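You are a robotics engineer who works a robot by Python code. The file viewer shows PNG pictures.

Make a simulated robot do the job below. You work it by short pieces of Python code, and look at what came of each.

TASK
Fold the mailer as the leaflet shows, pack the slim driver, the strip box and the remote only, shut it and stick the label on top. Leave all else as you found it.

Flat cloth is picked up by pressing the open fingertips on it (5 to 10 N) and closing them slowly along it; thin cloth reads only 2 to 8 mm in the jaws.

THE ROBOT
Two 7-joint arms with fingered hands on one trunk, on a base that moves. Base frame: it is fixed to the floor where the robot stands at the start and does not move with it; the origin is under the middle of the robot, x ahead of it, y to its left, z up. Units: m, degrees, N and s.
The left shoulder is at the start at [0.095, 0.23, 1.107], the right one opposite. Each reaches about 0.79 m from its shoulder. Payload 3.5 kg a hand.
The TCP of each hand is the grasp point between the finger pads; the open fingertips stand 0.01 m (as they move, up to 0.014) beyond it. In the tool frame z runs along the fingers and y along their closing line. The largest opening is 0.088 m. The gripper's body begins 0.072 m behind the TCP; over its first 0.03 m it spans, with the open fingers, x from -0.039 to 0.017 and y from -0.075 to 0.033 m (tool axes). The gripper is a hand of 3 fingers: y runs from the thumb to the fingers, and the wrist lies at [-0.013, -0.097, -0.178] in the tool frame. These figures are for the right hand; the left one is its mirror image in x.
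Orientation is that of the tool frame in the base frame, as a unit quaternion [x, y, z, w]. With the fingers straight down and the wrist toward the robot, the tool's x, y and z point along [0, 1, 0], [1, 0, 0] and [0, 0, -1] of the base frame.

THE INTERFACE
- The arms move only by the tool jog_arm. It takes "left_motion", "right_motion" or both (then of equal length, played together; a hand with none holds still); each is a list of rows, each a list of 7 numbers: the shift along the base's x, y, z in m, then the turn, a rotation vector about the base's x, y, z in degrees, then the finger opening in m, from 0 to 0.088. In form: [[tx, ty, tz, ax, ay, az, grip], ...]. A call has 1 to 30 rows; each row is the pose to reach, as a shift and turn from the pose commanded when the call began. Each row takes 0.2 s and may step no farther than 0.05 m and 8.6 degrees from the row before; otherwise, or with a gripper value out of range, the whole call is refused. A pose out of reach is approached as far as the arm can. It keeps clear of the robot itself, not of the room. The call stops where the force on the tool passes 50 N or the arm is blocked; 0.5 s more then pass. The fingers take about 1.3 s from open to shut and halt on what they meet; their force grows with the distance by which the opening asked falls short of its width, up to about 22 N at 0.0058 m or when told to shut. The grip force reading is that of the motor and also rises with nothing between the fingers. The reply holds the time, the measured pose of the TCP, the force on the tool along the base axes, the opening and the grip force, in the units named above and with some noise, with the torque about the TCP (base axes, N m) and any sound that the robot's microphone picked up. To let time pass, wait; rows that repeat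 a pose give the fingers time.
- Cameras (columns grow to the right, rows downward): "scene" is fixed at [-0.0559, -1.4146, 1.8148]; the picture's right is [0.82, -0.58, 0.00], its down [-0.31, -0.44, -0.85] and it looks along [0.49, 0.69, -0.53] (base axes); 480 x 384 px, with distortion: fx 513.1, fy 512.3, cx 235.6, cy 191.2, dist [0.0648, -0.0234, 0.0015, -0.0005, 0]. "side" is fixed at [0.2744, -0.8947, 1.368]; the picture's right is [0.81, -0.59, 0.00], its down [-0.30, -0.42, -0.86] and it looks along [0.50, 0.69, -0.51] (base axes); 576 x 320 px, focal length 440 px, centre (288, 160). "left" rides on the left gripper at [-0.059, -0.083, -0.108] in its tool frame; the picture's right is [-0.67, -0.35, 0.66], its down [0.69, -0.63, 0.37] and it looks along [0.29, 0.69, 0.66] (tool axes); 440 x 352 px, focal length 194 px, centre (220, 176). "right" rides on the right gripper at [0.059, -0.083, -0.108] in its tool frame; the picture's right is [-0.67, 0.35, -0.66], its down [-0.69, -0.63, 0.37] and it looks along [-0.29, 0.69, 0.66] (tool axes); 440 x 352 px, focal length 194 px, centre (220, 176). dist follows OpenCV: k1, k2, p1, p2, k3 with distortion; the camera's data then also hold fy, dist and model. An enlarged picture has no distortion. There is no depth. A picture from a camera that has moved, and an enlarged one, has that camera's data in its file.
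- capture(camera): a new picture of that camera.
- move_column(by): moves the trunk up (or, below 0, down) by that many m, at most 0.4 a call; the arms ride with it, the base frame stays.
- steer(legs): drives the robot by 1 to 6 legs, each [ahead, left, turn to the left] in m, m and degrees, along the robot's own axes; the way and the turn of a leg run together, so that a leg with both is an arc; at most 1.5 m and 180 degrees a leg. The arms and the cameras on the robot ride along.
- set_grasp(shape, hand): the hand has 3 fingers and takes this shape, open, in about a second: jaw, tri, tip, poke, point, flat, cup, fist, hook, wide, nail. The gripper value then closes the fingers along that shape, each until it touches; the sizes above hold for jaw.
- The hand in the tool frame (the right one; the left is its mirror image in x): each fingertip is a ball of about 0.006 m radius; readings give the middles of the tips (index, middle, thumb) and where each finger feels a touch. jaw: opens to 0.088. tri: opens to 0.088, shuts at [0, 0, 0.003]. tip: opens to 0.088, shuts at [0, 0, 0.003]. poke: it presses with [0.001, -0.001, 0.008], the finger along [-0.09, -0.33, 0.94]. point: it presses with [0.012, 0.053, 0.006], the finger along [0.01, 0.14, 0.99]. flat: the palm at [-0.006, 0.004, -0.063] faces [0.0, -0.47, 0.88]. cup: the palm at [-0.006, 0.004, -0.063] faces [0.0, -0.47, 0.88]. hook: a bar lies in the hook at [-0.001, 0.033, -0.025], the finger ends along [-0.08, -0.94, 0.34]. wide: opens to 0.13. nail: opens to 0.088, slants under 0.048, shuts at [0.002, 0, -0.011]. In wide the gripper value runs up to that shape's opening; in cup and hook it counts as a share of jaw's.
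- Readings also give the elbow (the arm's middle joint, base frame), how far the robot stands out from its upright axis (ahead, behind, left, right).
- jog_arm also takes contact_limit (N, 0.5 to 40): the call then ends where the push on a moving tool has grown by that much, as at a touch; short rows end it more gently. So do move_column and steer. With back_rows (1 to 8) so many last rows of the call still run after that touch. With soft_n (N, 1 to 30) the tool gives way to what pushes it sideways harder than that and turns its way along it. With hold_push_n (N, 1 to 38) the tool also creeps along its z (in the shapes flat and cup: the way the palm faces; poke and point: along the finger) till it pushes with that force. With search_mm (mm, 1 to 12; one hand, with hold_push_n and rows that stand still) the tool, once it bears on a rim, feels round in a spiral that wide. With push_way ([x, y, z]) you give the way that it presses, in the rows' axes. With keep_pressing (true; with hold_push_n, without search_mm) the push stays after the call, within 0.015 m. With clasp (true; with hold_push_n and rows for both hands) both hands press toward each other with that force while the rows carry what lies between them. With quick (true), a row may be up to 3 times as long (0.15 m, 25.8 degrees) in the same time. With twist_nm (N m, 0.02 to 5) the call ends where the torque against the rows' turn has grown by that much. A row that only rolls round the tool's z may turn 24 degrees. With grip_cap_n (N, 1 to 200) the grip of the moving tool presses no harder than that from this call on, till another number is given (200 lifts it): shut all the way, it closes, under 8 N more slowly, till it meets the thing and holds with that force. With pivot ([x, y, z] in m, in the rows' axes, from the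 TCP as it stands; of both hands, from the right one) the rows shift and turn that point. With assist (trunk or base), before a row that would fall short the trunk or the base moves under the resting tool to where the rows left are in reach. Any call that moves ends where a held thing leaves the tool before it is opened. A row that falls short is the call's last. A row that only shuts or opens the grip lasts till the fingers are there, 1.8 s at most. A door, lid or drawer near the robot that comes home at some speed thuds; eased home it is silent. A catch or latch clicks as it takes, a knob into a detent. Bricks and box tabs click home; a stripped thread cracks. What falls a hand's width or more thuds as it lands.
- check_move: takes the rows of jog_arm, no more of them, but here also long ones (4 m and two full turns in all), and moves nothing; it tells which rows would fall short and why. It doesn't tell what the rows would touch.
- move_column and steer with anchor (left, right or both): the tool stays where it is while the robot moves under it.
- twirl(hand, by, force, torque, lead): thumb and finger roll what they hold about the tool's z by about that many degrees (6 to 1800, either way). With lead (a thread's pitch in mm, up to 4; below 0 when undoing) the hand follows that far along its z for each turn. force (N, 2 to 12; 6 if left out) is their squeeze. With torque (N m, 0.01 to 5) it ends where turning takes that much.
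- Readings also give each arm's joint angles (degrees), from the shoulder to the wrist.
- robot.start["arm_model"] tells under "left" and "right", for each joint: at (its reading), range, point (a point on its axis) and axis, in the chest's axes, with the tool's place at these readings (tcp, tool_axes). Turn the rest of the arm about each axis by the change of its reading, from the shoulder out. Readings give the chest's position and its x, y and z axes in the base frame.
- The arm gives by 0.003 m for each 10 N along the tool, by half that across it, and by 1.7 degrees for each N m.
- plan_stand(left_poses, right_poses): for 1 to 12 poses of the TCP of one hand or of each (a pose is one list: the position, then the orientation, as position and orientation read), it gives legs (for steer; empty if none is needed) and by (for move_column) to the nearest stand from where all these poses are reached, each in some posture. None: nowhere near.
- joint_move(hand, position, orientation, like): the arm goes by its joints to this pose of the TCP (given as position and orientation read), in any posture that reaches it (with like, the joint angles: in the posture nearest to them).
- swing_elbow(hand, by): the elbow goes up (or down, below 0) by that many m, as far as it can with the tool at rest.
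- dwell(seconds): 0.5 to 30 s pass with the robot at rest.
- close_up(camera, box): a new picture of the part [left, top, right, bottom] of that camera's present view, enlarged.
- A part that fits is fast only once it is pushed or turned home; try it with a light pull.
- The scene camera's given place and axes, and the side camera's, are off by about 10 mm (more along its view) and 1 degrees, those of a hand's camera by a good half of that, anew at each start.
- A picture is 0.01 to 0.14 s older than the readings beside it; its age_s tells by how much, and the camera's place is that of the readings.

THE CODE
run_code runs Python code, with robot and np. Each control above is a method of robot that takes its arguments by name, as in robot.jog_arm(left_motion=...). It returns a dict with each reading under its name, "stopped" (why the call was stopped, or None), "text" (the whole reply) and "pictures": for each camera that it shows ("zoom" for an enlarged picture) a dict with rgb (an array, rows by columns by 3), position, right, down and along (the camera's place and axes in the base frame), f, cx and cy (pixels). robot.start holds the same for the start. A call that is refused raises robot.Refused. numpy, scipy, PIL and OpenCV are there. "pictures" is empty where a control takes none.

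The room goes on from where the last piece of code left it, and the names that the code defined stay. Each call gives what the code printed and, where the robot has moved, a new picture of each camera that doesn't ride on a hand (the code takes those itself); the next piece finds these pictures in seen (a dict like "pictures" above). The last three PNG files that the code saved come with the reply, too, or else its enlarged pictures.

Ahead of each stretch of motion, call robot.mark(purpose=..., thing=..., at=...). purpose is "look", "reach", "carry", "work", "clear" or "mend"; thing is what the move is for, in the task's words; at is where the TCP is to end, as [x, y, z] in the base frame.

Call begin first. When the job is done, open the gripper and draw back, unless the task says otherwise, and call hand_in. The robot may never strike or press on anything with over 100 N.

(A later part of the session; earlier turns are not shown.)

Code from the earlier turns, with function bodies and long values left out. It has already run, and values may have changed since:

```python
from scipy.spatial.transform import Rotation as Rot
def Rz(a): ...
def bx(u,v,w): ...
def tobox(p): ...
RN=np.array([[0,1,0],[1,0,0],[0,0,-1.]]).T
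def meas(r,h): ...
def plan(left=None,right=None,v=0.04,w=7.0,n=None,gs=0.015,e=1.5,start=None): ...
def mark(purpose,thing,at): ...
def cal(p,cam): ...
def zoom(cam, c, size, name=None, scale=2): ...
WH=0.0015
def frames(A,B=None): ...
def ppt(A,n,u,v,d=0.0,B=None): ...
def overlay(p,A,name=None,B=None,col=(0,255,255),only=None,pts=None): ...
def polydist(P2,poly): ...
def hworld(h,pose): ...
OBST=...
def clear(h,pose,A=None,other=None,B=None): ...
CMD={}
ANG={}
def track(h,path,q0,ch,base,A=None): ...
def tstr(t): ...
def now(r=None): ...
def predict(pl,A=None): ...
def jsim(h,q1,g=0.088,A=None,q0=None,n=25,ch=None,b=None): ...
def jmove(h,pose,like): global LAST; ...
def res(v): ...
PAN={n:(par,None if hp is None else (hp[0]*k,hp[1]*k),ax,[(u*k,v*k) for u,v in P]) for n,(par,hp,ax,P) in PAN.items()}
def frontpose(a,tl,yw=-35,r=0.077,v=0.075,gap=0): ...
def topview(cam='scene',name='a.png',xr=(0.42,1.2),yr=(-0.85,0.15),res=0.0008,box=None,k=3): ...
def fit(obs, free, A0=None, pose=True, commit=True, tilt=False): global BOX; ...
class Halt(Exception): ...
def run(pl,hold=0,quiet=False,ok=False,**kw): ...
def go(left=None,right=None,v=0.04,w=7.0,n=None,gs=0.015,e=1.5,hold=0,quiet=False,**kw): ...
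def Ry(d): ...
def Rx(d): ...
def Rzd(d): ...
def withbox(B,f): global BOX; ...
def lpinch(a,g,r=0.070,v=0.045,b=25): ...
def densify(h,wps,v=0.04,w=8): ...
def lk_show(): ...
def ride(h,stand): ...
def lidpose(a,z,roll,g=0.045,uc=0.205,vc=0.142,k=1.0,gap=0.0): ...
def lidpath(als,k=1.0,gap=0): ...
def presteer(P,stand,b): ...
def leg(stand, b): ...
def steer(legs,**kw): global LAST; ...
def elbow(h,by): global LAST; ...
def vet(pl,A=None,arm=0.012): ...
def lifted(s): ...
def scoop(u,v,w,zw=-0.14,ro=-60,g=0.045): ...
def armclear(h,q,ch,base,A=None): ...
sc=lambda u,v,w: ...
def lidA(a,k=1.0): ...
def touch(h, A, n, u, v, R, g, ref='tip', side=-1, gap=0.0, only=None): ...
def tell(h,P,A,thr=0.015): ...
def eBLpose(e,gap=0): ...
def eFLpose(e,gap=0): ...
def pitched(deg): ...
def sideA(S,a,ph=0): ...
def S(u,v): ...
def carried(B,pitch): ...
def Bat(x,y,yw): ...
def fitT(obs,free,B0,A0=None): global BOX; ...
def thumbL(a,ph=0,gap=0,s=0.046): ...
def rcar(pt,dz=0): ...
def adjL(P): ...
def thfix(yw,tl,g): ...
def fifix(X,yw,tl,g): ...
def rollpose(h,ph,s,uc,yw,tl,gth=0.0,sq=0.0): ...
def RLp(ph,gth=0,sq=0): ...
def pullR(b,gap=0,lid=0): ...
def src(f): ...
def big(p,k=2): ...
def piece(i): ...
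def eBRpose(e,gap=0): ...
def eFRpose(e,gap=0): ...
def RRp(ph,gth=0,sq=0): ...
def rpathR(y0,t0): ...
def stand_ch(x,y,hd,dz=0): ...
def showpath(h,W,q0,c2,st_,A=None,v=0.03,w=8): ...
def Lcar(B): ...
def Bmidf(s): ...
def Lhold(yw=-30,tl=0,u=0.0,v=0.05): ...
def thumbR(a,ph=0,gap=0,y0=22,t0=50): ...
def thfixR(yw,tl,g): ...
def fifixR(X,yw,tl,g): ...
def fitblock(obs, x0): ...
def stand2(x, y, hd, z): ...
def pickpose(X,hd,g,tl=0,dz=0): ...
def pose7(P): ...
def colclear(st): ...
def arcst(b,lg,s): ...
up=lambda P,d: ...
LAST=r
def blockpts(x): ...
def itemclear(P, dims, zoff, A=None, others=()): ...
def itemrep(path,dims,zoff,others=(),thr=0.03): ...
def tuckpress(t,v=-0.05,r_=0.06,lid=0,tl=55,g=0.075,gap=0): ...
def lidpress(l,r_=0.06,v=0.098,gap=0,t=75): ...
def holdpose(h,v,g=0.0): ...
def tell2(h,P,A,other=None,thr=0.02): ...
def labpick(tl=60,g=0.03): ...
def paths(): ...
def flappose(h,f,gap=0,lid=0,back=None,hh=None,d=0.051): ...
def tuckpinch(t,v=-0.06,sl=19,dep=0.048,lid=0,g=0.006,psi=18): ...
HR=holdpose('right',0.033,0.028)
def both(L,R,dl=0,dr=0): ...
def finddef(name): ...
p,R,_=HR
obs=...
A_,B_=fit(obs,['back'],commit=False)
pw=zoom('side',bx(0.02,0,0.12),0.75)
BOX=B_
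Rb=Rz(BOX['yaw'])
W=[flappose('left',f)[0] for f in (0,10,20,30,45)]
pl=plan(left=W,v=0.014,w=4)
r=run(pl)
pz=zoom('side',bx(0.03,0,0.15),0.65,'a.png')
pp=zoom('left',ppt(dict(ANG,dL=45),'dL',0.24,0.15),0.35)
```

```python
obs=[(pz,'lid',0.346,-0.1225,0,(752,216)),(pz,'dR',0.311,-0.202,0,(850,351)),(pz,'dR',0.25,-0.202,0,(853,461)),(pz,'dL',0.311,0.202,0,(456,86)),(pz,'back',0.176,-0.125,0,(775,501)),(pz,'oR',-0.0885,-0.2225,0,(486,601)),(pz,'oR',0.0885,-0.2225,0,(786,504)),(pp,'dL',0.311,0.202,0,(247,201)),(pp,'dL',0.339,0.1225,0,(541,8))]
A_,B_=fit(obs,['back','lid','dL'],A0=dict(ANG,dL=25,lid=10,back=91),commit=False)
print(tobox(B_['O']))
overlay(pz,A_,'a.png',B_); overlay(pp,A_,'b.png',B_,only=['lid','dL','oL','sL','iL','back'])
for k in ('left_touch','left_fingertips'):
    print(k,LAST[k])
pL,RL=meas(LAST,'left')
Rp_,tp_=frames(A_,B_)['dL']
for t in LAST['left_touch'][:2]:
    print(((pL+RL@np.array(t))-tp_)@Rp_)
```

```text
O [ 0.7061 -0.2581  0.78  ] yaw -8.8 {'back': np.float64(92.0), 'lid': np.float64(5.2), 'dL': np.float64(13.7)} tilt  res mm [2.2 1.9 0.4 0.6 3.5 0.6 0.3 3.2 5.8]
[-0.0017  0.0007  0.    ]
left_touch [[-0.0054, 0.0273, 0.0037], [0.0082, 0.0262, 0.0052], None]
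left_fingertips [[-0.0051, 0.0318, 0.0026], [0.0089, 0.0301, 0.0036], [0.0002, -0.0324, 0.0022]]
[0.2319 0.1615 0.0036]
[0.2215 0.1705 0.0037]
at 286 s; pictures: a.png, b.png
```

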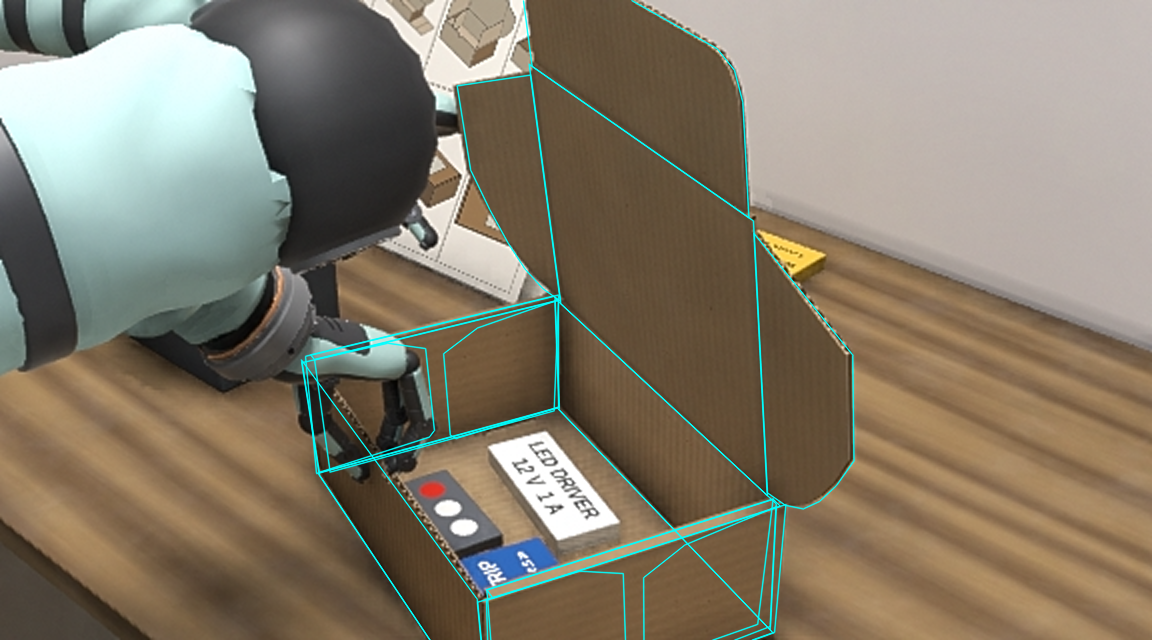

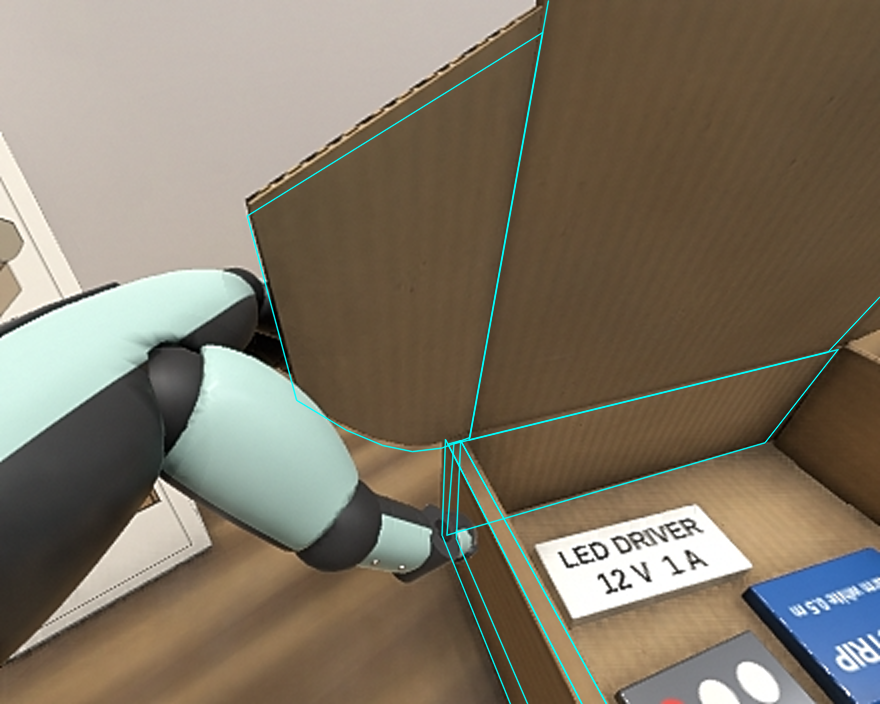

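```python
BOX=dict(O=(BOX['O']+B_['O'])/2,yaw=(BOX['yaw']+B_['yaw'])/2); Rb=Rz(BOX['yaw'])
S=[(45,5.5,92),(60,4.5,91.5),(75,3,90.5),(90,1.5,89.5)]
PA=[flappose('left',f,lid=l,back=b) for f,l,b in S]
for P,A in PA: print(np.round(tobox(P[0]),3), {k:(round(d*1000),n) for k,(d,n) in clear('left',P,A,CMD['right']).items() if d<0.02 or (k=='other' and d<0.06)})
pl=plan(left=[P for P,A in PA],v=0.013,w=4)
vet(pl,None)
r=run(pl)
A1=PA[-1][1]
pz=zoom('side',bx(0.03,0,0.15),0.65,'a.png')
overlay(pz,A1,'b.png')
pp=zoom('left',ppt(A1,'dL',0.24,0.15),0.35)
overlay(pp,A1,'c.png',only=['lid','dL','oL','sL','iL','back'])
```

```text
[0.018 0.164 0.136] {'dL': (0, np.str_('ix'))}
[0.01  0.155 0.138] {'dL': (0, np.str_('ix'))}
[0.006 0.144 0.141] {'dL': (0, np.str_('ix'))}
[0.005 0.13  0.145] {'dL': (0, np.str_('ix'))}
left 6 rows: 
left err 0.000 jm 32 jump 9  q0 [54, 67, -48, 99, 78, -34, 71] qN [48, 63, -42, 112, 51, -47, 98]
every row is in reach
t=287.8 stopped=None
 L box=[0.0056 0.1317 0.1469] err=[0.6 1.4 1.4] ang=0.4 F=[ 1.5  1.5 -0.3] M=[-0.02, 0.02, 0.13] w=0.0479 gf=0.1 q=[48, 64, -41, 113, 50, -47, 100]
 R box=[-0.0874  0.0324  0.0683] err=[ 1.6 -0.2  5.4] ang=0.4 F=[-0.3 -0.9 20.3] M=[-0.03, 0.04, 0.01] w=0.0071 gf=20.7 q=[108, 21, -105, 100, 76, -84, 141]
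 | left_touch: [[-0.008, 0.0305, 0.0106], -, -] | right_still pressing with: 22 | right_touch: [[0.0018, 0.0005, 0.0006], [-0.0095, 0.001, 0.0013], [0.0, -0.0018, 0.0003]] | left joints allow a turn about the tool's z of: [340.0, -70.0] | stops so far: 1
at 288 s; pictures: scene, side, a.png, b.png, c.png
```

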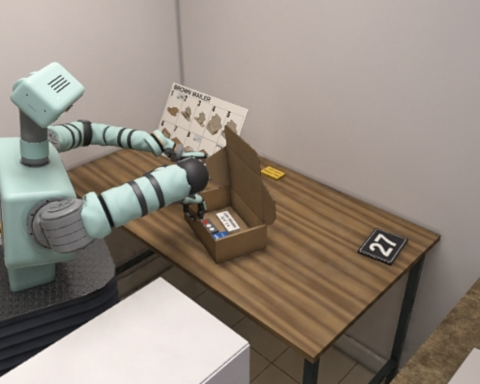

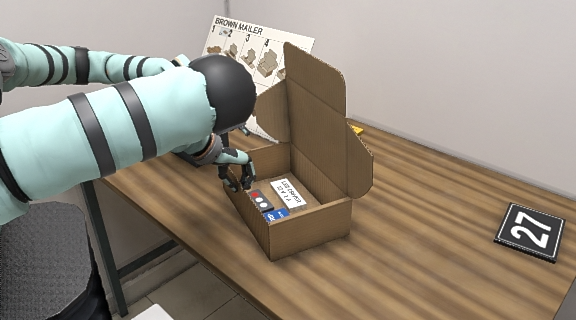

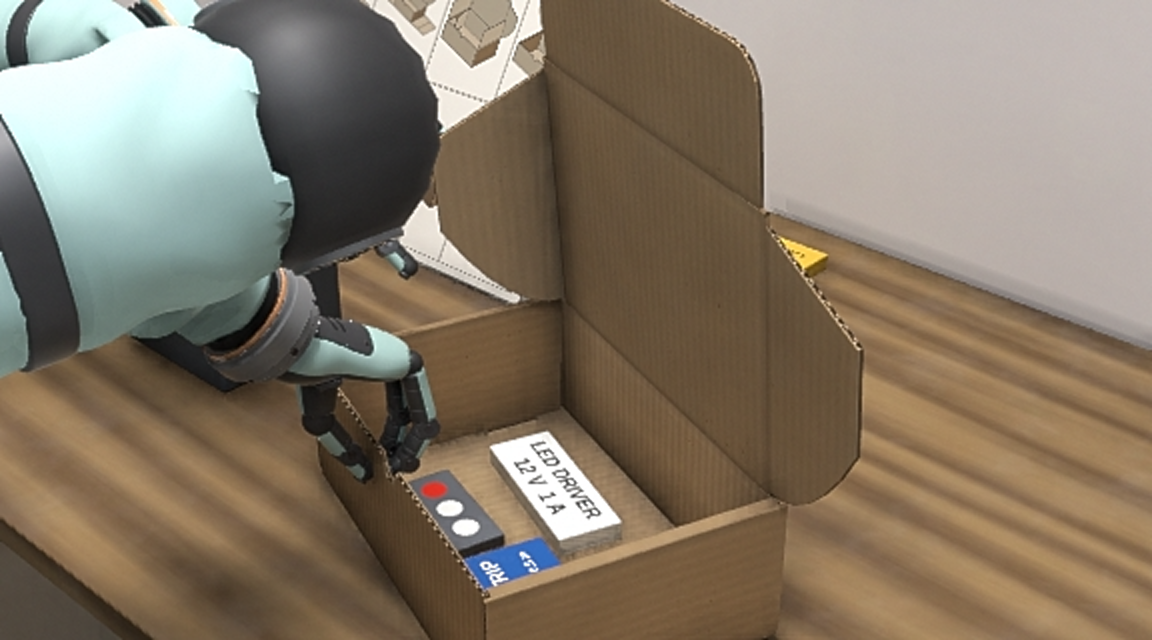

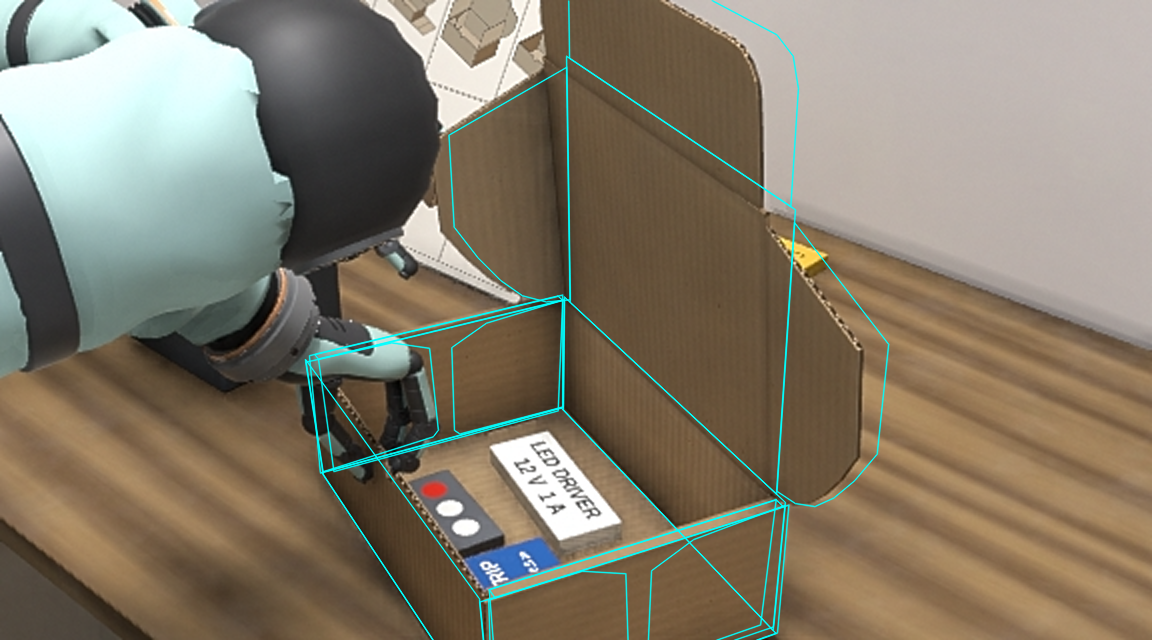

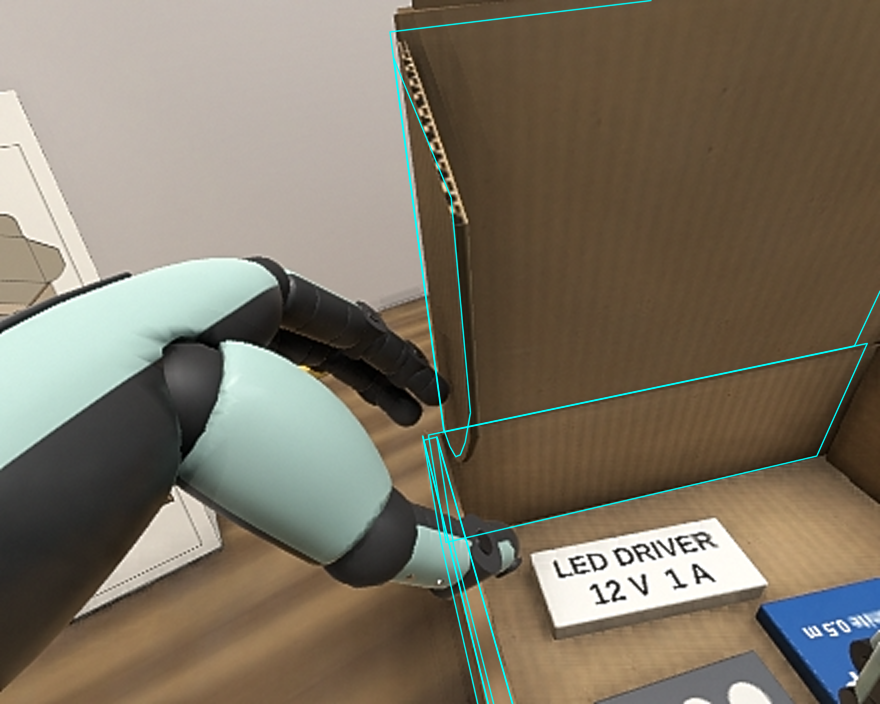

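```python
obs=[(pz,'lid',0.346,-0.1225,0,(766,212)),(pz,'dR',0.311,-0.202,0,(862,348)),(pz,'dR',0.25,-0.202,0,(860,459)),(pz,'dL',0.25,0.202,0,(441,233)),(pz,'back',0.176,-0.125,0,(777,501)),(pz,'oR',-0.0885,-0.2225,0,(487,601)),(pz,'oR',0.0885,-0.2225,0,(787,504)),(pp,'dL',0.311,0.202,0,(461,222)),(pp,'dL',0.339,0.1225,0,(402,42))]
A_,B_=fit(obs,['back','lid','dL'],A0=dict(ANG,dL=88,lid=4,back=91),commit=False)
S=[(100,3,91),(110,2.5,90.5),(120,2,90),(131,1,89.5)]
PA=[flappose('left',f,lid=l,back=b,d=0.053) for f,l,b in S]
for P,A in PA: print(np.round(tobox(P[0]),3), {k:(round(d*1000),str(n)) for k,(d,n) in clear('left',P,A,CMD['right']).items() if d<0.02 or (k=='other' and d<0.06)})
pl=plan(left=[P for P,A in PA],v=0.012,w=4)
vet(pl,None)
r=run(pl)
A1=PA[-1][1]
pz=zoom('side',bx(0.03,0,0.15),0.65,'a.png')
overlay(pz,A1,'b.png')
pp=zoom('left',ppt(A1,'dL',0.24,0.15),0.35)
overlay(pp,A1,'c.png',only=['lid','dL','oL','sL','iL','back'])
```

```text
O [ 0.7066 -0.2584  0.78  ] yaw -9.2 {'back': np.float64(92.7), 'lid': np.float64(1.2), 'dL': np.float64(89.5)} tilt  res mm [2.8 2.1 0.3 1.2 3.9 0.8 0.8 1.9 4.7]
[-0.003  0.12   0.142] {'dL': (0, 'ix'), 'other': (57, 'cam')}
[-0.001  0.11   0.142] {'dL': (0, 'ix'), 'other': (46, 'cam')}
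[0.003 0.1   0.143] {'dL': (0, 'ix'), 'other': (38, 'cam')}
[0.01  0.089 0.143] {'dL': (0, 'ix'), 'other': (31, 'cam')}
left 5 rows: other 31mm(cam,row4)
left err 0.000 jm 29 jump 4  q0 [47, 62, -41, 114, 48, -49, 101] qN [47, 52, -41, 113, 37, -57, 109]
every row is in reach
t=289.2 stopped=None
 L box=[0.0086 0.09   0.1444] err=[-1.3  1.   0.9] ang=0.3 F=[-0.6  3.1 -0.3] M=[-0.06, 0.01, 0.09] w=0.0489 gf=0.1 q=[46, 53, -40, 114, 37, -58, 109]
 R box=[-0.0869  0.0324  0.068 ] err=[ 2.1 -0.2  5.1] ang=0.4 F=[ 0.1 -0.7 21.8] M=[-0.01, 0.0, 0.01] w=0.0072 gf=20.0 q=[108, 21, -105, 100, 75, -84, 141]
 | left_touch: [[-0.008, 0.032, 0.0102], -, -] | right_still pressing with: 22 | right_touch: [[0.0021, 0.0006, 0.0007], [-0.0101, 0.0016, 0.001], [-0.0001, -0.0015, 0.0007]] | left joints allow a turn about the tool's z of: [320.0, -60.0] | stops so far: 1
at 289 s; pictures: scene, side, a.png, b.png, c.png
```

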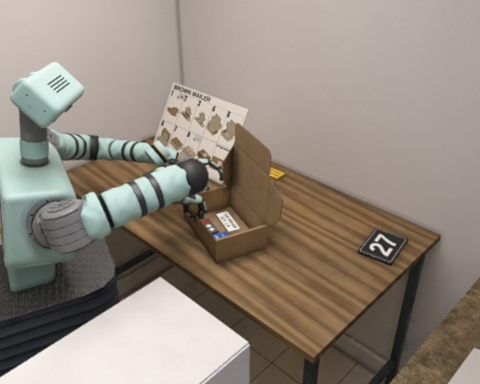

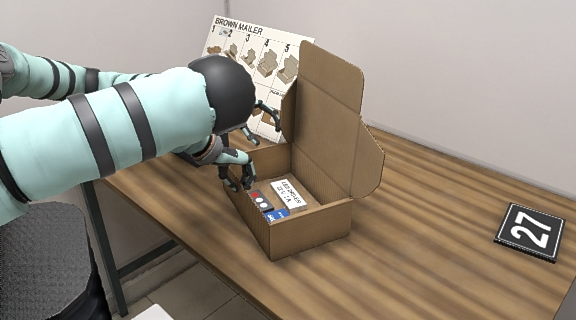

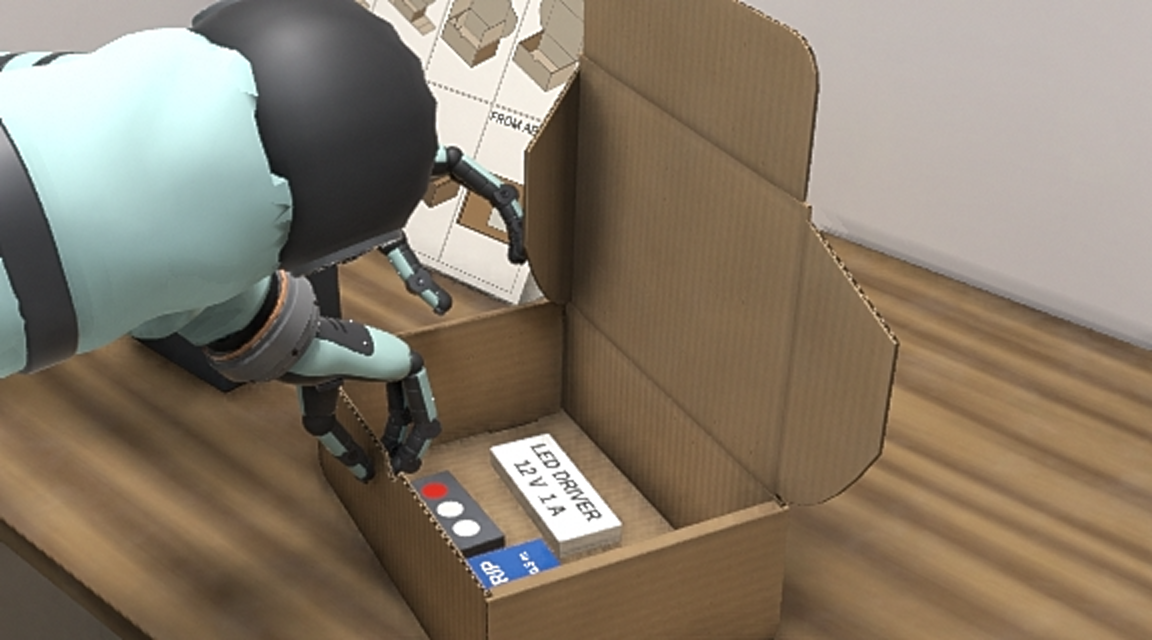

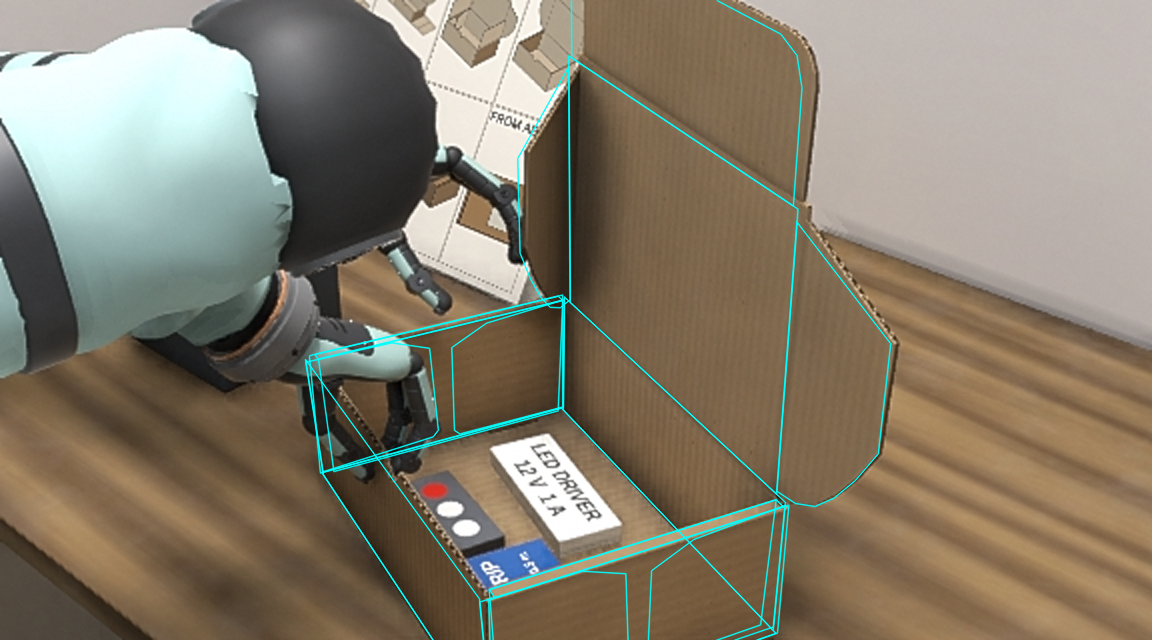

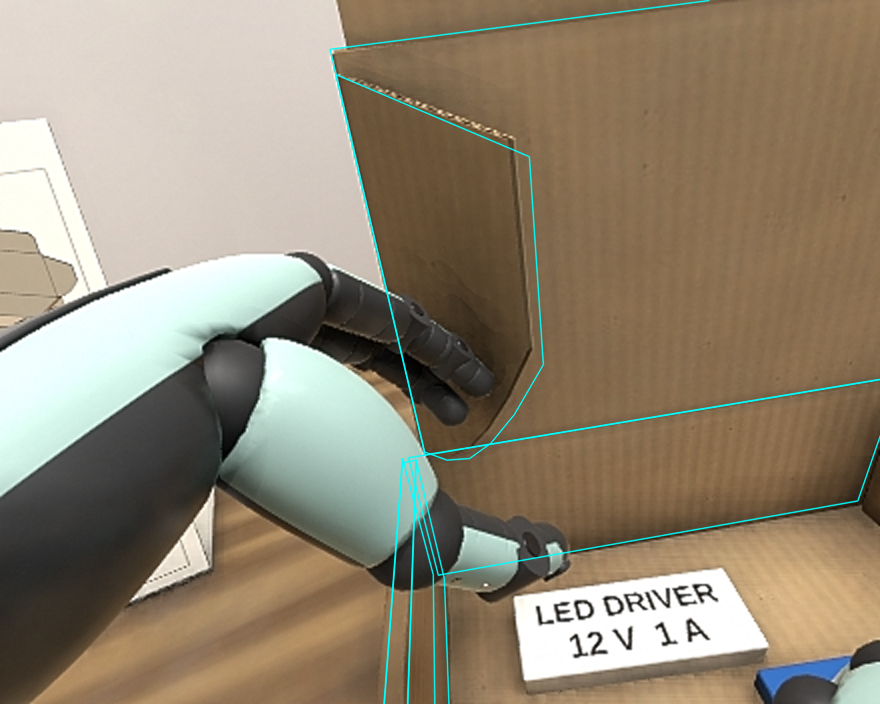

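```python
obs=[(pz,'lid',0.346,-0.1225,0,(808,206)),(pz,'dR',0.311,-0.202,0,(898,343)),(pz,'dR',0.25,-0.202,0,(884,456)),(pz,'dL',0.311,0.202,0,(526,152)),(pz,'lid',0.346,0.1225,0,(583,57)),(pz,'back',0.176,-0.125,0,(780,500)),(pz,'oR',-0.0885,-0.2225,0,(488,601)),(pz,'oR',0.0885,-0.2225,0,(788,504)),(pp,'dL',0.311,0.202,0,(513,139)),(pp,'dL',0.25,0.202,0,(530,349)),(pp,'dL',0.339,0.1225,0,(339,75))]
A_,B_=fit(obs,['back','lid','dL'],A0=dict(ANG,dL=128,lid=0,back=89),commit=False)
pL,RL=meas(LAST,'left')
Rp_,tp_=frames(A_,B_)['dL']
print(((pL+RL@np.array(LAST['left_touch'][0]))-tp_)@Rp_)
```

```text
O [ 0.7084 -0.2584  0.78  ] yaw -9.7 {'back': np.float64(89.6), 'lid': np.float64(-1.4), 'dL': np.float64(129.0)} tilt  res mm [1.  0.7 1.7 0.8 2.2 1.8 1.6 0.9 2.  1.9 1.3]
[ 0.2342  0.1841 -0.001 ]
at 289 s; pictures: none, as the robot has not moved
```

```python
P1=flappose('left',136,lid=1,back=89.5,d=0.053)[0]
Wb=[flappose('left',f,lid=0,back=89,d=0.053,gap=gp)[0] for f,gp in ((120,0),(100,0.001),(85,0.004))]
p1=plan(left=[P1],n=2)['left']
p2=plan(left=Wb,v=0.02,w=5,start={'left':list(P1)})['left']
pl={'left':p1+[P1]+p2}
vet(pl,None)
r=run(pl)
A1=dict(ANG,dL=95,back=88)
pz=zoom('side',bx(0.03,0,0.15),0.65,'a.png')
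pp=zoom('left',ppt(A1,'dL',0.24,0.15),0.35,'b.png')
overlay(pp,A1,'c.png',only=['lid','dL','oL','sL','iL','back'])
```

```text
left 7 rows: other 29mm(cam,row1)
left err 0.000 jm 31 jump 6  q0 [47, 51, -40, 113, 36, -58, 108] qN [49, 64, -42, 111, 54, -45, 96]
every row is in reach
t=291.9 stopped=None
 L box=[0.01   0.1394 0.1478] err=[ 2.3 -0.1  1.2] ang=0.1 F=[0.  0.2 0.3] M=[-0.03, -0.01, 0.0] w=0.05 gf=0.0 q=[49, 65, -42, 111, 54, -44, 96]
 R box=[-0.0869  0.0324  0.0678] err=[ 2.1 -0.2  4.9] ang=0.3 F=[-0.2 -0.5 21.4] M=[-0.02, -0.02, 0.04] w=0.0072 gf=19.9 q=[108, 21, -105, 100, 75, -84, 141]
 | right_still pressing with: 22 | right_touch: [[0.0023, 0.0013, 0.0009], [-0.0094, 0.001, 0.0012], [0.0005, -0.0021, 0.0006]] | left joints allow a turn about the tool's z of: [30.0, -70.0] | stops so far: 1
at 292 s; pictures: scene, side, a.png, b.png, c.png
```

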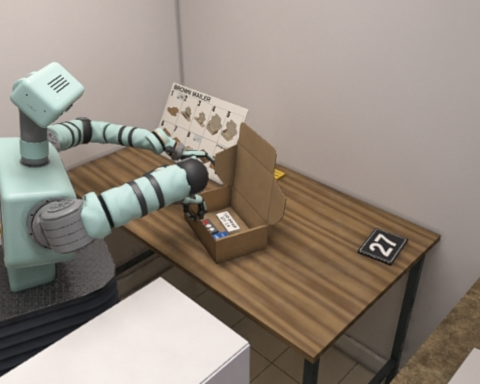

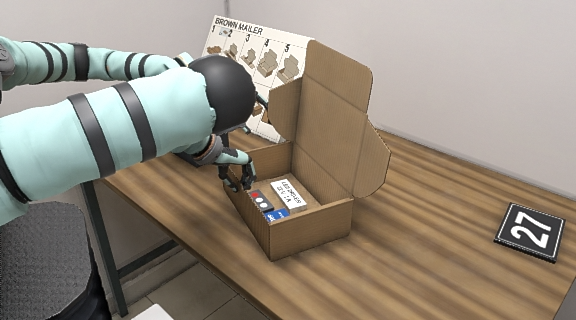

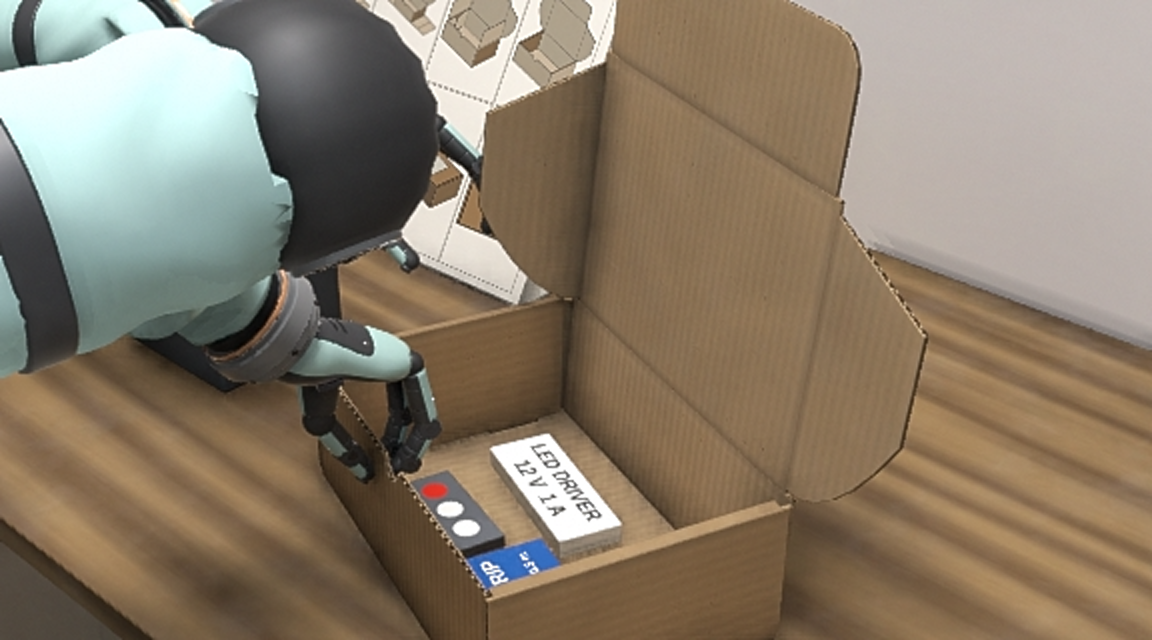

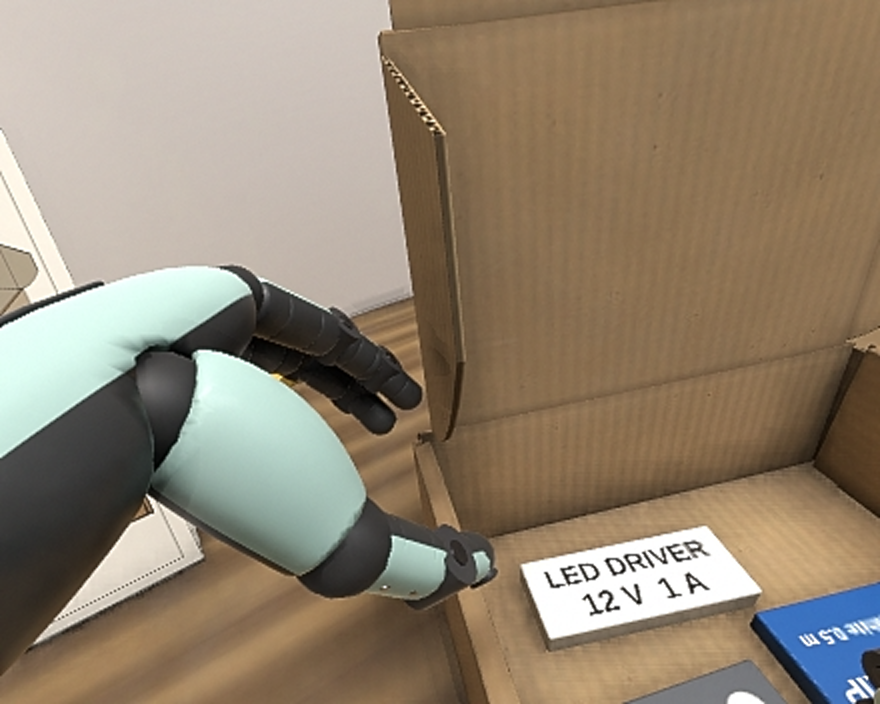

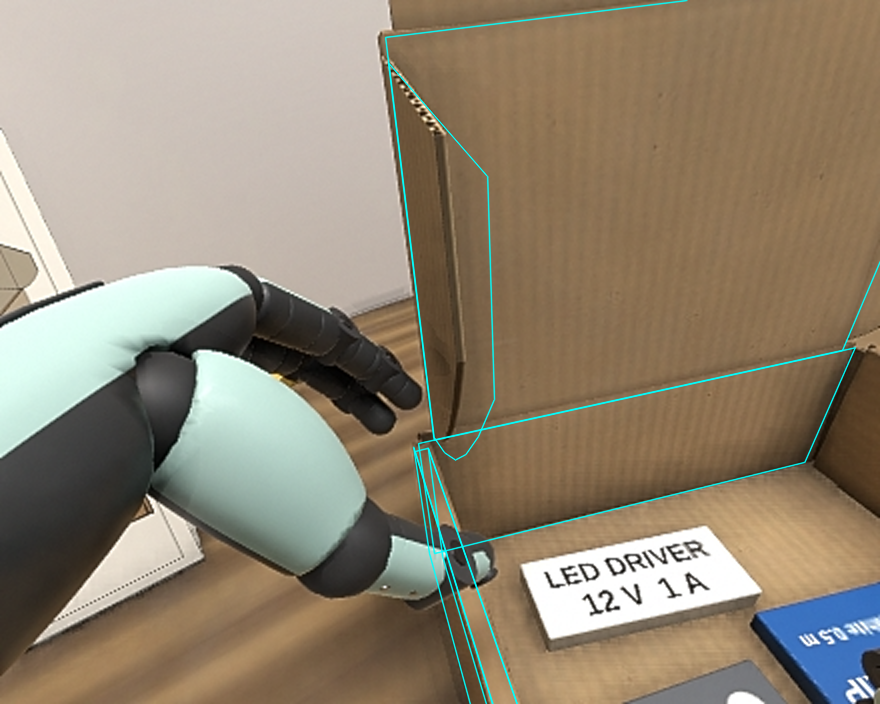

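```python
obs=[(pz,'lid',0.346,-0.1225,0,(841,201)),(pz,'dR',0.311,-0.202,0,(926,336)),(pz,'dR',0.25,-0.202,0,(904,449)),(pz,'dL',0.311,0.202,0,(488,112)),(pz,'dL',0.25,0.202,0,(482,204)),(pz,'lid',0.346,0.1225,0,(611,53)),(pz,'back',0.176,-0.125,0,(786,496)),(pz,'oR',-0.0885,-0.2225,0,(489,601)),(pz,'oR',0.0885,-0.2225,0,(789,504)),(pp,'dL',0.311,0.202,0,(440,134)),(pp,'dL',0.25,0.202,0,(461,362)),(pp,'dL',0.339,0.1225,0,(386,60))]
A_,B_=fit(obs,['back','lid','dL'],A0=dict(ANG,dL=90,lid=-3,back=87),commit=False)
overlay(pz,A_,'a.png',B_); overlay(pp,A_,'b.png',B_,only=['lid','dL','oL','sL','iL','back'])
# flap edge offset from the lid plane edge as seen by the hand camera alone
A2,B2=fit(obs[-3:]+[(pp,'lid',0.346,0.1225,0,(382,34))],['dL'],A0=A_,commit=False)
```

```text
O [ 0.7087 -0.259   0.78  ] yaw -9.7 {'back': np.float64(87.3), 'lid': np.float64(-4.5), 'dL': np.float64(90.1)} tilt  res mm [1.4 1.1 1.5 0.5 1.8 1.4 0.3 1.4 1.1 2.3 1.2 3.3]
O [ 0.7097 -0.2587  0.78  ] yaw -10.2 {'dL': np.float64(90.6)} tilt  res mm [2.  0.1 3.3 4.5]
at 292 s; pictures: a.png, b.png
```

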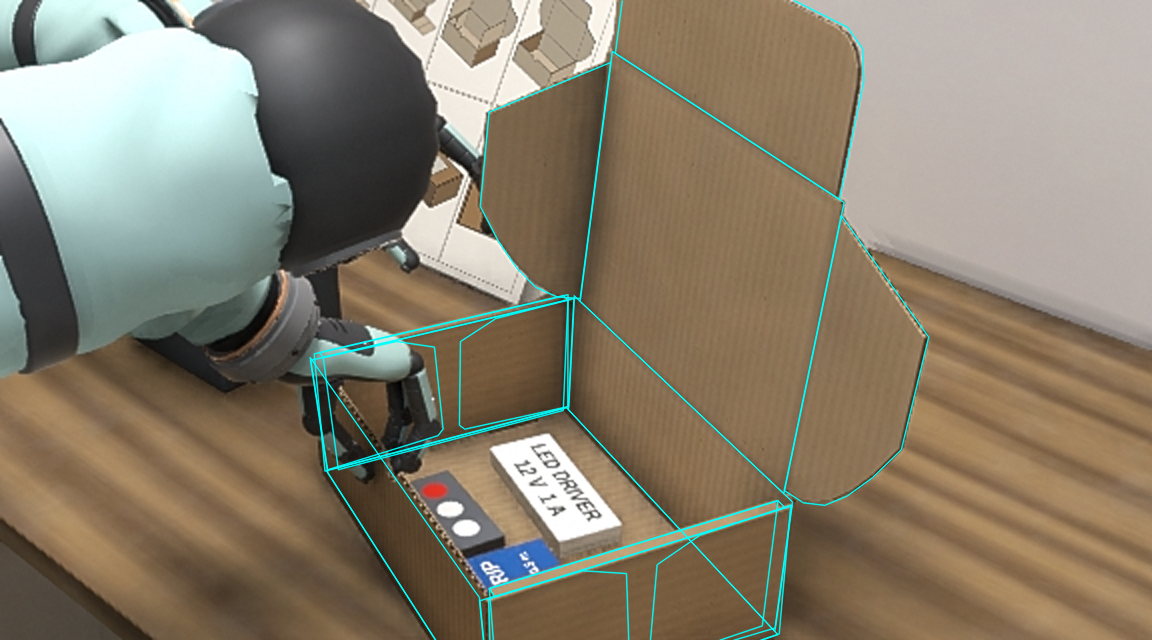

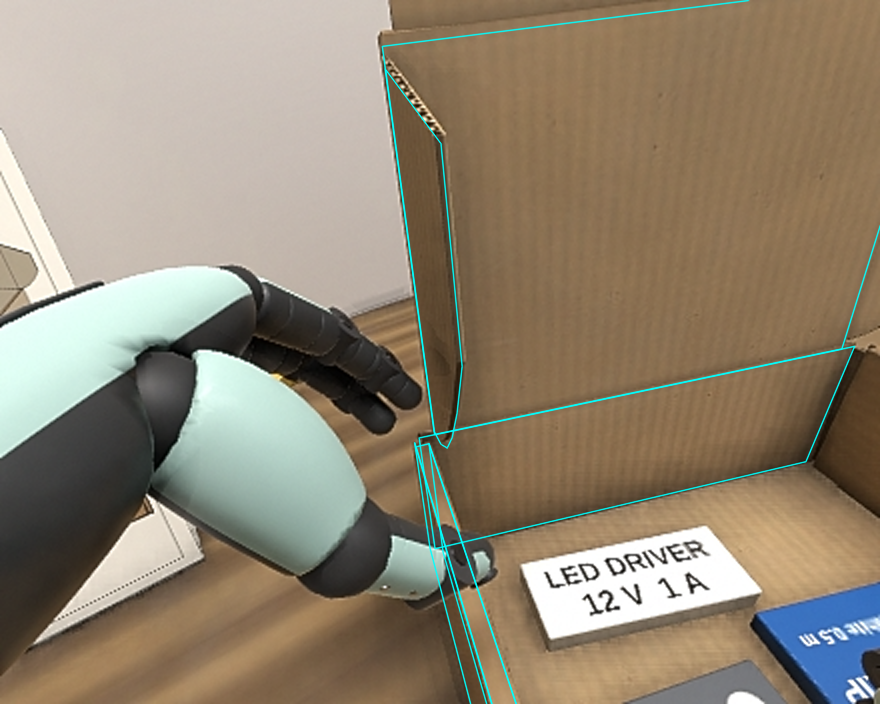

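```python
BOX=dict(O=np.array([0.7080,-0.2587,0.78]),yaw=np.radians(-9.5)); Rb=Rz(BOX['yaw'])
ANG.update(back=87.3,lid=-4.5,dL=90.3,front=87.0)
ch,b=now()
Wp=[flappose('left',f,lid=l,back=87,d=0.05,hh=0.238)[0] for f,l in ((98,-4.5),(118,-5),(136,-5.5))]
Wb=[flappose('left',f,lid=-5,back=87,d=0.05,hh=0.238,gap=gp)[0] for f,gp in ((118,0),(96,0.003))]
HL=holdpose('left',0.04,0.028)
print(tobox(HL[0]))
A95=dict(ANG,dL=96)
Rm=Rot.from_matrix([Wb[-1][1],HL[1]]); from scipy.spatial.transform import Slerp
sl=Slerp([0,1],Rm)
WL=[Wb[-1],(bx(-0.05,0.125,0.15),sl(0.3).as_matrix(),0.04),(bx(-0.088,0.06,0.125),sl(0.9).as_matrix(),0.028),(up(HL,0.03)),HL]
qL=showpath('left',[tuple(CMD['left'])]+Wp+Wb+WL[1:],LAST['left_joint angles'],ch,b,A95)
FR0=flappose('right',0,gap=0.008,lid=-5,back=87)[0]
print(tobox(FR0[0]))
HRn=tuple(CMD['right'])
slr=Slerp([0,1],Rot.from_matrix([HRn[1],FR0[1]]))
WR=[HRn,(HRn[0]+[0,0,0.045],HRn[1],0.028),(bx(-0.05,-0.12,0.15),slr(0.4).as_matrix(),0.04),(bx(0.05,-0.235,0.17),slr(0.9).as_matrix(),0.05),(FR0[0]+Rb@[0.004,-0.05,0.025],FR0[1],0.05),FR0]
qR=showpath('right',WR,LAST['right_joint angles'],ch,b,A95)
Wf=[flappose('right',f,lid=l,back=bk,d=0.05)[0] for f,l,bk in ((0,-5,87),(15,4,91),(45,5,92),(90,3,91),(115,-1,89),(136,-5,87))]
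showpath('right',Wf,qR,ch,b,A95)
```

```text
[-0.0906  0.04    0.0694]
0 [0.019 0.123 0.156] [51, 61, -43, 109, 51, -48, 98] err 0.000 jm 34 jump 2  el [0.47 0.22 1.02]
1 [0.021 0.103 0.155] [50, 56, -42, 110, 44, -53, 104] err 0.000 jm 34 jump 4  el [0.47 0.21 1.  ]
2 [0.029 0.086 0.153] [50, 51, -41, 109, 38, -55, 106] err 0.000 jm 34 jump 3  el [0.47 0.19 0.99]
3 [0.021 0.103 0.155] [50, 56, -42, 110, 44, -53, 104] err 0.000 jm 34 jump 3  el [0.47 0.21 1.  ]
4 [0.019 0.128 0.156] [52, 62, -43, 109, 52, -47, 97] err 0.000 jm 34 jump 4  el [0.46 0.23 1.03]
5 [-0.05   0.125  0.15 ] [52, 67, -45, 124, 55, -66, 106] err 0.000 jm 20 jump 9  el [0.46 0.24 1.05]
6 [-0.088  0.06   0.125] [70, 49, -61, 124, 71, -109, 120] err 0.000 jm 18 jump 14  el [0.52 0.14 1.05]
7 [-0.091  0.04   0.099] [71, 43, -65, 120, 70, -113, 122] err 0.000 jm 20 jump 3  el [0.53 0.11 1.04]
8 [-0.091  0.04   0.069] [68, 42, -67, 118, 64, -109, 120] err 0.000 jm 24 jump 3  el [0.52 0.11 1.02]
[ 0.0889 -0.1744  0.1364]
0 [-0.09   0.031  0.108] [112, 24, -102, 102, 81, -84, 139] err 0.000 jm 31 jump 3  el [ 0.48 -0.46  1.2 ]
1 [-0.05 -0.12  0.15] [102, 65, -99, 118, 61, -52, 121] err 0.000 jm 26 jump 7  el [ 0.38 -0.65  1.2 ]
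2 [ 0.05  -0.235  0.17 ] [77, 72, -77, 86, 136, -26, 26] err 0.000 jm 26 jump 36  el [ 0.33 -0.7   1.13]
3 [ 0.093 -0.224  0.161] [73, 61, -68, 70, 145, -34, 18] err 0.000 jm 19 jump 8  el [ 0.37 -0.67  1.09]
4 [ 0.089 -0.174  0.136] [75, 57, -73, 73, 139, -25, 21] err 0.000 jm 19 jump 5  el [ 0.38 -0.65  1.08]
0 [ 0.046 -0.173  0.139] [86, 66, -93, 90, 127, -7, 32] err 0.000 jm 26 jump 12  el [ 0.37 -0.67  1.14]
1 [ 0.02  -0.163  0.137] [116, 59, -135, 102, 133, 22, 28] err 0.000 jm 12 jump 26  el [ 0.39 -0.62  1.24]
2 [ 0.001 -0.13   0.143] [124, 49, -144, 112, 149, 42, 10] err 0.000 jm 3 jump 12  el [ 0.42 -0.57  1.27]
3 [ 0.01  -0.106  0.147] [125, 43, -144, 111, 154, 49, 8] err 0.000 jm 3 jump 4  el [ 0.43 -0.54  1.27]
4 [ 0.028 -0.086  0.149] [125, 38, -143, 107, 158, 52, 7] err 0.000 jm 3 jump 3  el [ 0.44 -0.52  1.27]
at 292 s; pictures: none, as the robot has not moved
```

```python
print(OBST['cabinet'])
def flap2(h,f,lid,back,pit0,pit1,lean0,lean1,yw0,yw1,gap=0,d=0.05,g=0.05,hh=None):
    sg=1 if h=='left' else -1; n='dL' if sg>0 else 'dR'; s=f/130; k=min(1,2.2*s)
    hh=hh or np.interp(f,[0,40,90],[0.222,0.224,0.236])
    pit=pit0+(pit1-pit0)*k; lean=lean0+(lean1-lean0)*k; yw=yw0+(yw1-yw0)*s
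    # hand heading yw (inward +), pitch (fingers swung back +), lean (fingers inward +)
    R=Rz(BOX['yaw']+np.radians(-sg*yw))@Ry(pit)@Rx(-sg*lean)@RN
    A=dict(ANG,lid=lid,back=back,dL=96); A[n]=f
    return touch(h,A,n,hh,sg*(0.1219+d),R,g,'fi',gap=gap),A
print(np.round(Rb.T@flap2('right',0,0,87,0,0,54,40,0,0)[0][1],2)); print(np.round(Rb.T@flappose('right',0)[0][1],2))
print(np.round(Rb.T@flap2('right',130,0,87,0,-15,54,40,0,10)[0][1],2)); print(np.round(Rb.T@flappose('right',130)[0][1],2))
SS=((0,-5,87),(15,4,91),(45,5,92),(70,4,92),(90,3,91),(115,-1,89),(136,-5,87))
def evalflap(par,show=False):
    F0_=flap2('right',0,-5,87,*par,gap=0.008)[0]
    s_=Slerp([0,1],Rot.from_matrix([HRn[1],F0_[1]]))
    W=[HRn,(HRn[0]+[0,0,0.045],HRn[1],0.028),(bx(-0.05,-0.12,0.15),s_(0.4).as_matrix(),0.04),(bx(0.05,-0.235,0.17),s_(0.9).as_matrix(),0.05),(F0_[0]+Rb@[0.004,-0.05,0.025],F0_[1],0.05),F0_]
    PA=[flap2('right',f,l,bk,*par) for f,l,bk in SS]
    W2=W+[P for P,A in PA[1:]]
    if show: showpath('right',W2,LAST['right_joint angles'],ch,b,None)
    t=track('right',densify('right',W2,0.04,10),LAST['right_joint angles'],ch,b,None)
    cl={}
    for P,A in PA:
        X,r_,nm=hworld('right',P)
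        for k,(d,n) in clear('right',P,A,HL).items():
            if k=='dR':
                R_,t_=frames(A)['dR']; m=~np.isin(nm,['ix','mi']); Y=(X[m]-t_)@R_; d=(np.hypot(polydist(Y[:,:2],PAN['dR'][3]),Y[:,2]-WH)-r_[m]-0.0015).min()
            cl[k]=min(cl.get(k,9),d)
    return t,cl
import itertools,time
t0=time.time(); res=[]
for par in itertools.product((0,15,30),(-15,0,15),(35,50),(25,40),(-15,0),(0,15)):
    t,cl=evalflap(par); res.append((np.abs(t['Q'][:,5]).min(),t['jm'],t['jump'],t['err'],min(cl.values()),min(cl,key=cl.get),par))
    if time.time()-t0>100: break
print(len(res))
for x in sorted(res,key=lambda x:-(min(x[0],35)+min(x[1],25)+1000*min(x[4],0.012)))[:15]: print(np.round(x[:5],3),x[5:])
```

```text
(array([ 0.088 , -0.704 ,  0.4733]), 10.5, array([0.3   , 0.15  , 0.4733]))
[[ 0.    1.    0.  ]
 [ 0.59  0.    0.81]
 [ 0.81  0.   -0.59]]
[[-0.    1.   -0.02]
 [ 0.59  0.02  0.81]
 [ 0.81 -0.01 -0.59]]
[[-0.3   0.95  0.08]
 [ 0.73  0.17  0.67]
 [ 0.62  0.26 -0.74]]
[[ 0.    0.94  0.33]
 [ 0.77 -0.21  0.61]
 [ 0.64  0.25 -0.72]]
144
[34.894 24.676 14.682  0.     0.004] ('dR', (30, 15, 50, 40, -15, 15))
[33.583 18.282 23.824  0.     0.009] ('dR', (15, 15, 50, 40, 0, 15))
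[29.396 26.04  14.052  0.     0.004] ('dR', (30, 15, 50, 40, -15, 0))
[30.223 24.618 17.489  0.     0.002] ('dR', (30, 0, 50, 25, -15, 0))
[42.564 24.827 14.575  0.    -0.003] ('dR', (30, 15, 50, 25, -15, 15))
[36.301 25.726 22.782  0.    -0.004] ('dR', (30, -15, 35, 25, -15, 0))
[42.033 29.252 18.168  0.    -0.004] ('dR', (15, 15, 35, 25, 0, 0))
[43.892 29.    18.068  0.    -0.004] ('dR', (15, 15, 35, 25, 0, 15))
[40.225 29.042 18.086  0.    -0.004] ('dR', (15, 15, 35, 40, 0, 15))
[39.584 28.425 11.954  0.    -0.005] ('dR', (15, 15, 35, 25, -15, 15))
[35.011 28.41  16.083  0.    -0.005] ('dR', (15, 0, 35, 25, -15, 0))
[33.763 17.801 21.427  0.     0.003] ('dR', (15, 15, 50, 25, 0, 15))
[40.936 26.108 14.088  0.    -0.005] ('dR', (30, 15, 50, 25, -15, 0))
[25.387 25.12  22.712  0.     0.004] ('dR', (30, 0, 50, 25, -15, 15))
[33.88  28.508 11.916  0.    -0.005] ('dR', (15, 15, 35, 40, -15, 15))
at 292 s; pictures: none, as the robot has not moved
```

```python
t0=time.time(); res=[]
for par in itertools.product((20,30),(15,25),(50,58),(40,48),(-12,-4),(10,22)):
    t,cl=evalflap(par); res.append((np.abs(t['Q'][:,5]).min(),t['jm'],t['jump'],t['err'],min(cl.values()),min(cl,key=cl.get),par))
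for x in sorted(res,key=lambda x:-(min(x[0],35)+min(x[1],25)+1000*min(x[4],0.012)))[:8]: print(np.round(x[:5],3),x[5:])
PARR=sorted(res,key=lambda x:-(min(x[0],35)+min(x[1],25)+1000*min(x[4],0.012)))[0][-1]
t,cl=evalflap(PARR,True); print({k:round(v*1000) for k,v in cl.items() if v<0.05})
for f,l,bk in SS:
    P,A=flap2('right',f,l,bk,*PARR); print(f,touch.last)
```

```text
[37.369 19.943 18.604  0.     0.009] ('dR', (20, 15, 50, 40, -4, 22))
[34.689 20.403 20.823  0.     0.008] ('dR', (20, 15, 50, 40, -4, 10))
[36.909 20.082 17.376  0.     0.007] ('dR', (30, 15, 58, 40, -12, 22))
[30.864 20.369 20.815  0.     0.01 ] ('dR', (20, 15, 50, 48, -4, 10))
[33.91  18.796 18.069  0.     0.009] ('lid', (30, 15, 58, 48, -12, 22))
[30.537 22.706 16.233  0.     0.008] ('dR', (20, 15, 50, 40, -12, 22))
[37.122 17.118 18.623  0.     0.009] ('lid', (20, 15, 50, 48, -4, 22))
[25.42  27.981 18.067  0.     0.01 ] ('dR', (20, 15, 50, 48, -12, 10))
0 [-0.09   0.031  0.108] [112, 24, -102, 102, 81, -84, 139] err 0.000 jm 31 jump 3  el [ 0.48 -0.46  1.2 ]
1 [-0.05 -0.12  0.15] [103, 63, -98, 115, 75, -56, 116] err 0.000 jm 29 jump 7  el [ 0.39 -0.64  1.2 ]
2 [ 0.05  -0.235  0.17 ] [87, 69, -84, 80, 134, -44, 51] err 0.000 jm 29 jump 16  el [ 0.36 -0.68  1.15]
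3 [ 0.091 -0.221  0.172] [85, 59, -79, 63, 143, -51, 47] err 0.000 jm 21 jump 8  el [ 0.39 -0.65  1.13]
4 [ 0.087 -0.171  0.147] [86, 55, -83, 67, 137, -42, 51] err 0.000 jm 21 jump 4  el [ 0.41 -0.63  1.12]
5 [ 0.049 -0.173  0.15 ] [87, 62, -86, 79, 133, -39, 53] err 0.000 jm 27 jump 6  el [ 0.39 -0.66  1.14]
6 [ 0.022 -0.167  0.148] [89, 64, -87, 85, 129, -40, 50] err 0.000 jm 31 jump 3  el [ 0.38 -0.66  1.15]
7 [ 0.007 -0.156  0.152] [90, 64, -86, 87, 129, -42, 48] err 0.000 jm 35 jump 1  el [ 0.38 -0.66  1.15]
8 [ 0.003 -0.142  0.158] [90, 62, -85, 86, 131, -46, 45] err 0.000 jm 33 jump 2  el [ 0.39 -0.65  1.15]
9 [ 0.013 -0.121  0.163] [90, 56, -82, 79, 136, -52, 40] err 0.000 jm 28 jump 4  el [ 0.41 -0.63  1.14]
10 [ 0.03  -0.107  0.167] [90, 50, -80, 69, 141, -59, 35] err 0.000 jm 23 jump 5  el [ 0.43 -0.61  1.14]
{'lid': 10, 'dR': 9, 'tuck': 41, 'oR': 44, 'sR': 44, 'iR': 47}
0 ('mi', array([ 0.217, -0.176]), np.float64(0.0089))
15 ('mi', array([ 0.218, -0.177]), np.float64(0.0084))
45 ('ix', array([ 0.23 , -0.168]), np.float64(0.0103))
70 ('ix', array([ 0.236, -0.17 ]), np.float64(0.0123))
90 ('ix', array([ 0.241, -0.172]), np.float64(0.0127))
115 ('ix', array([ 0.241, -0.175]), np.float64(0.0117))
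136 ('mi', array([ 0.255, -0.14 ]), np.float64(0.0137))
at 292 s; pictures: none, as the robot has not moved
```

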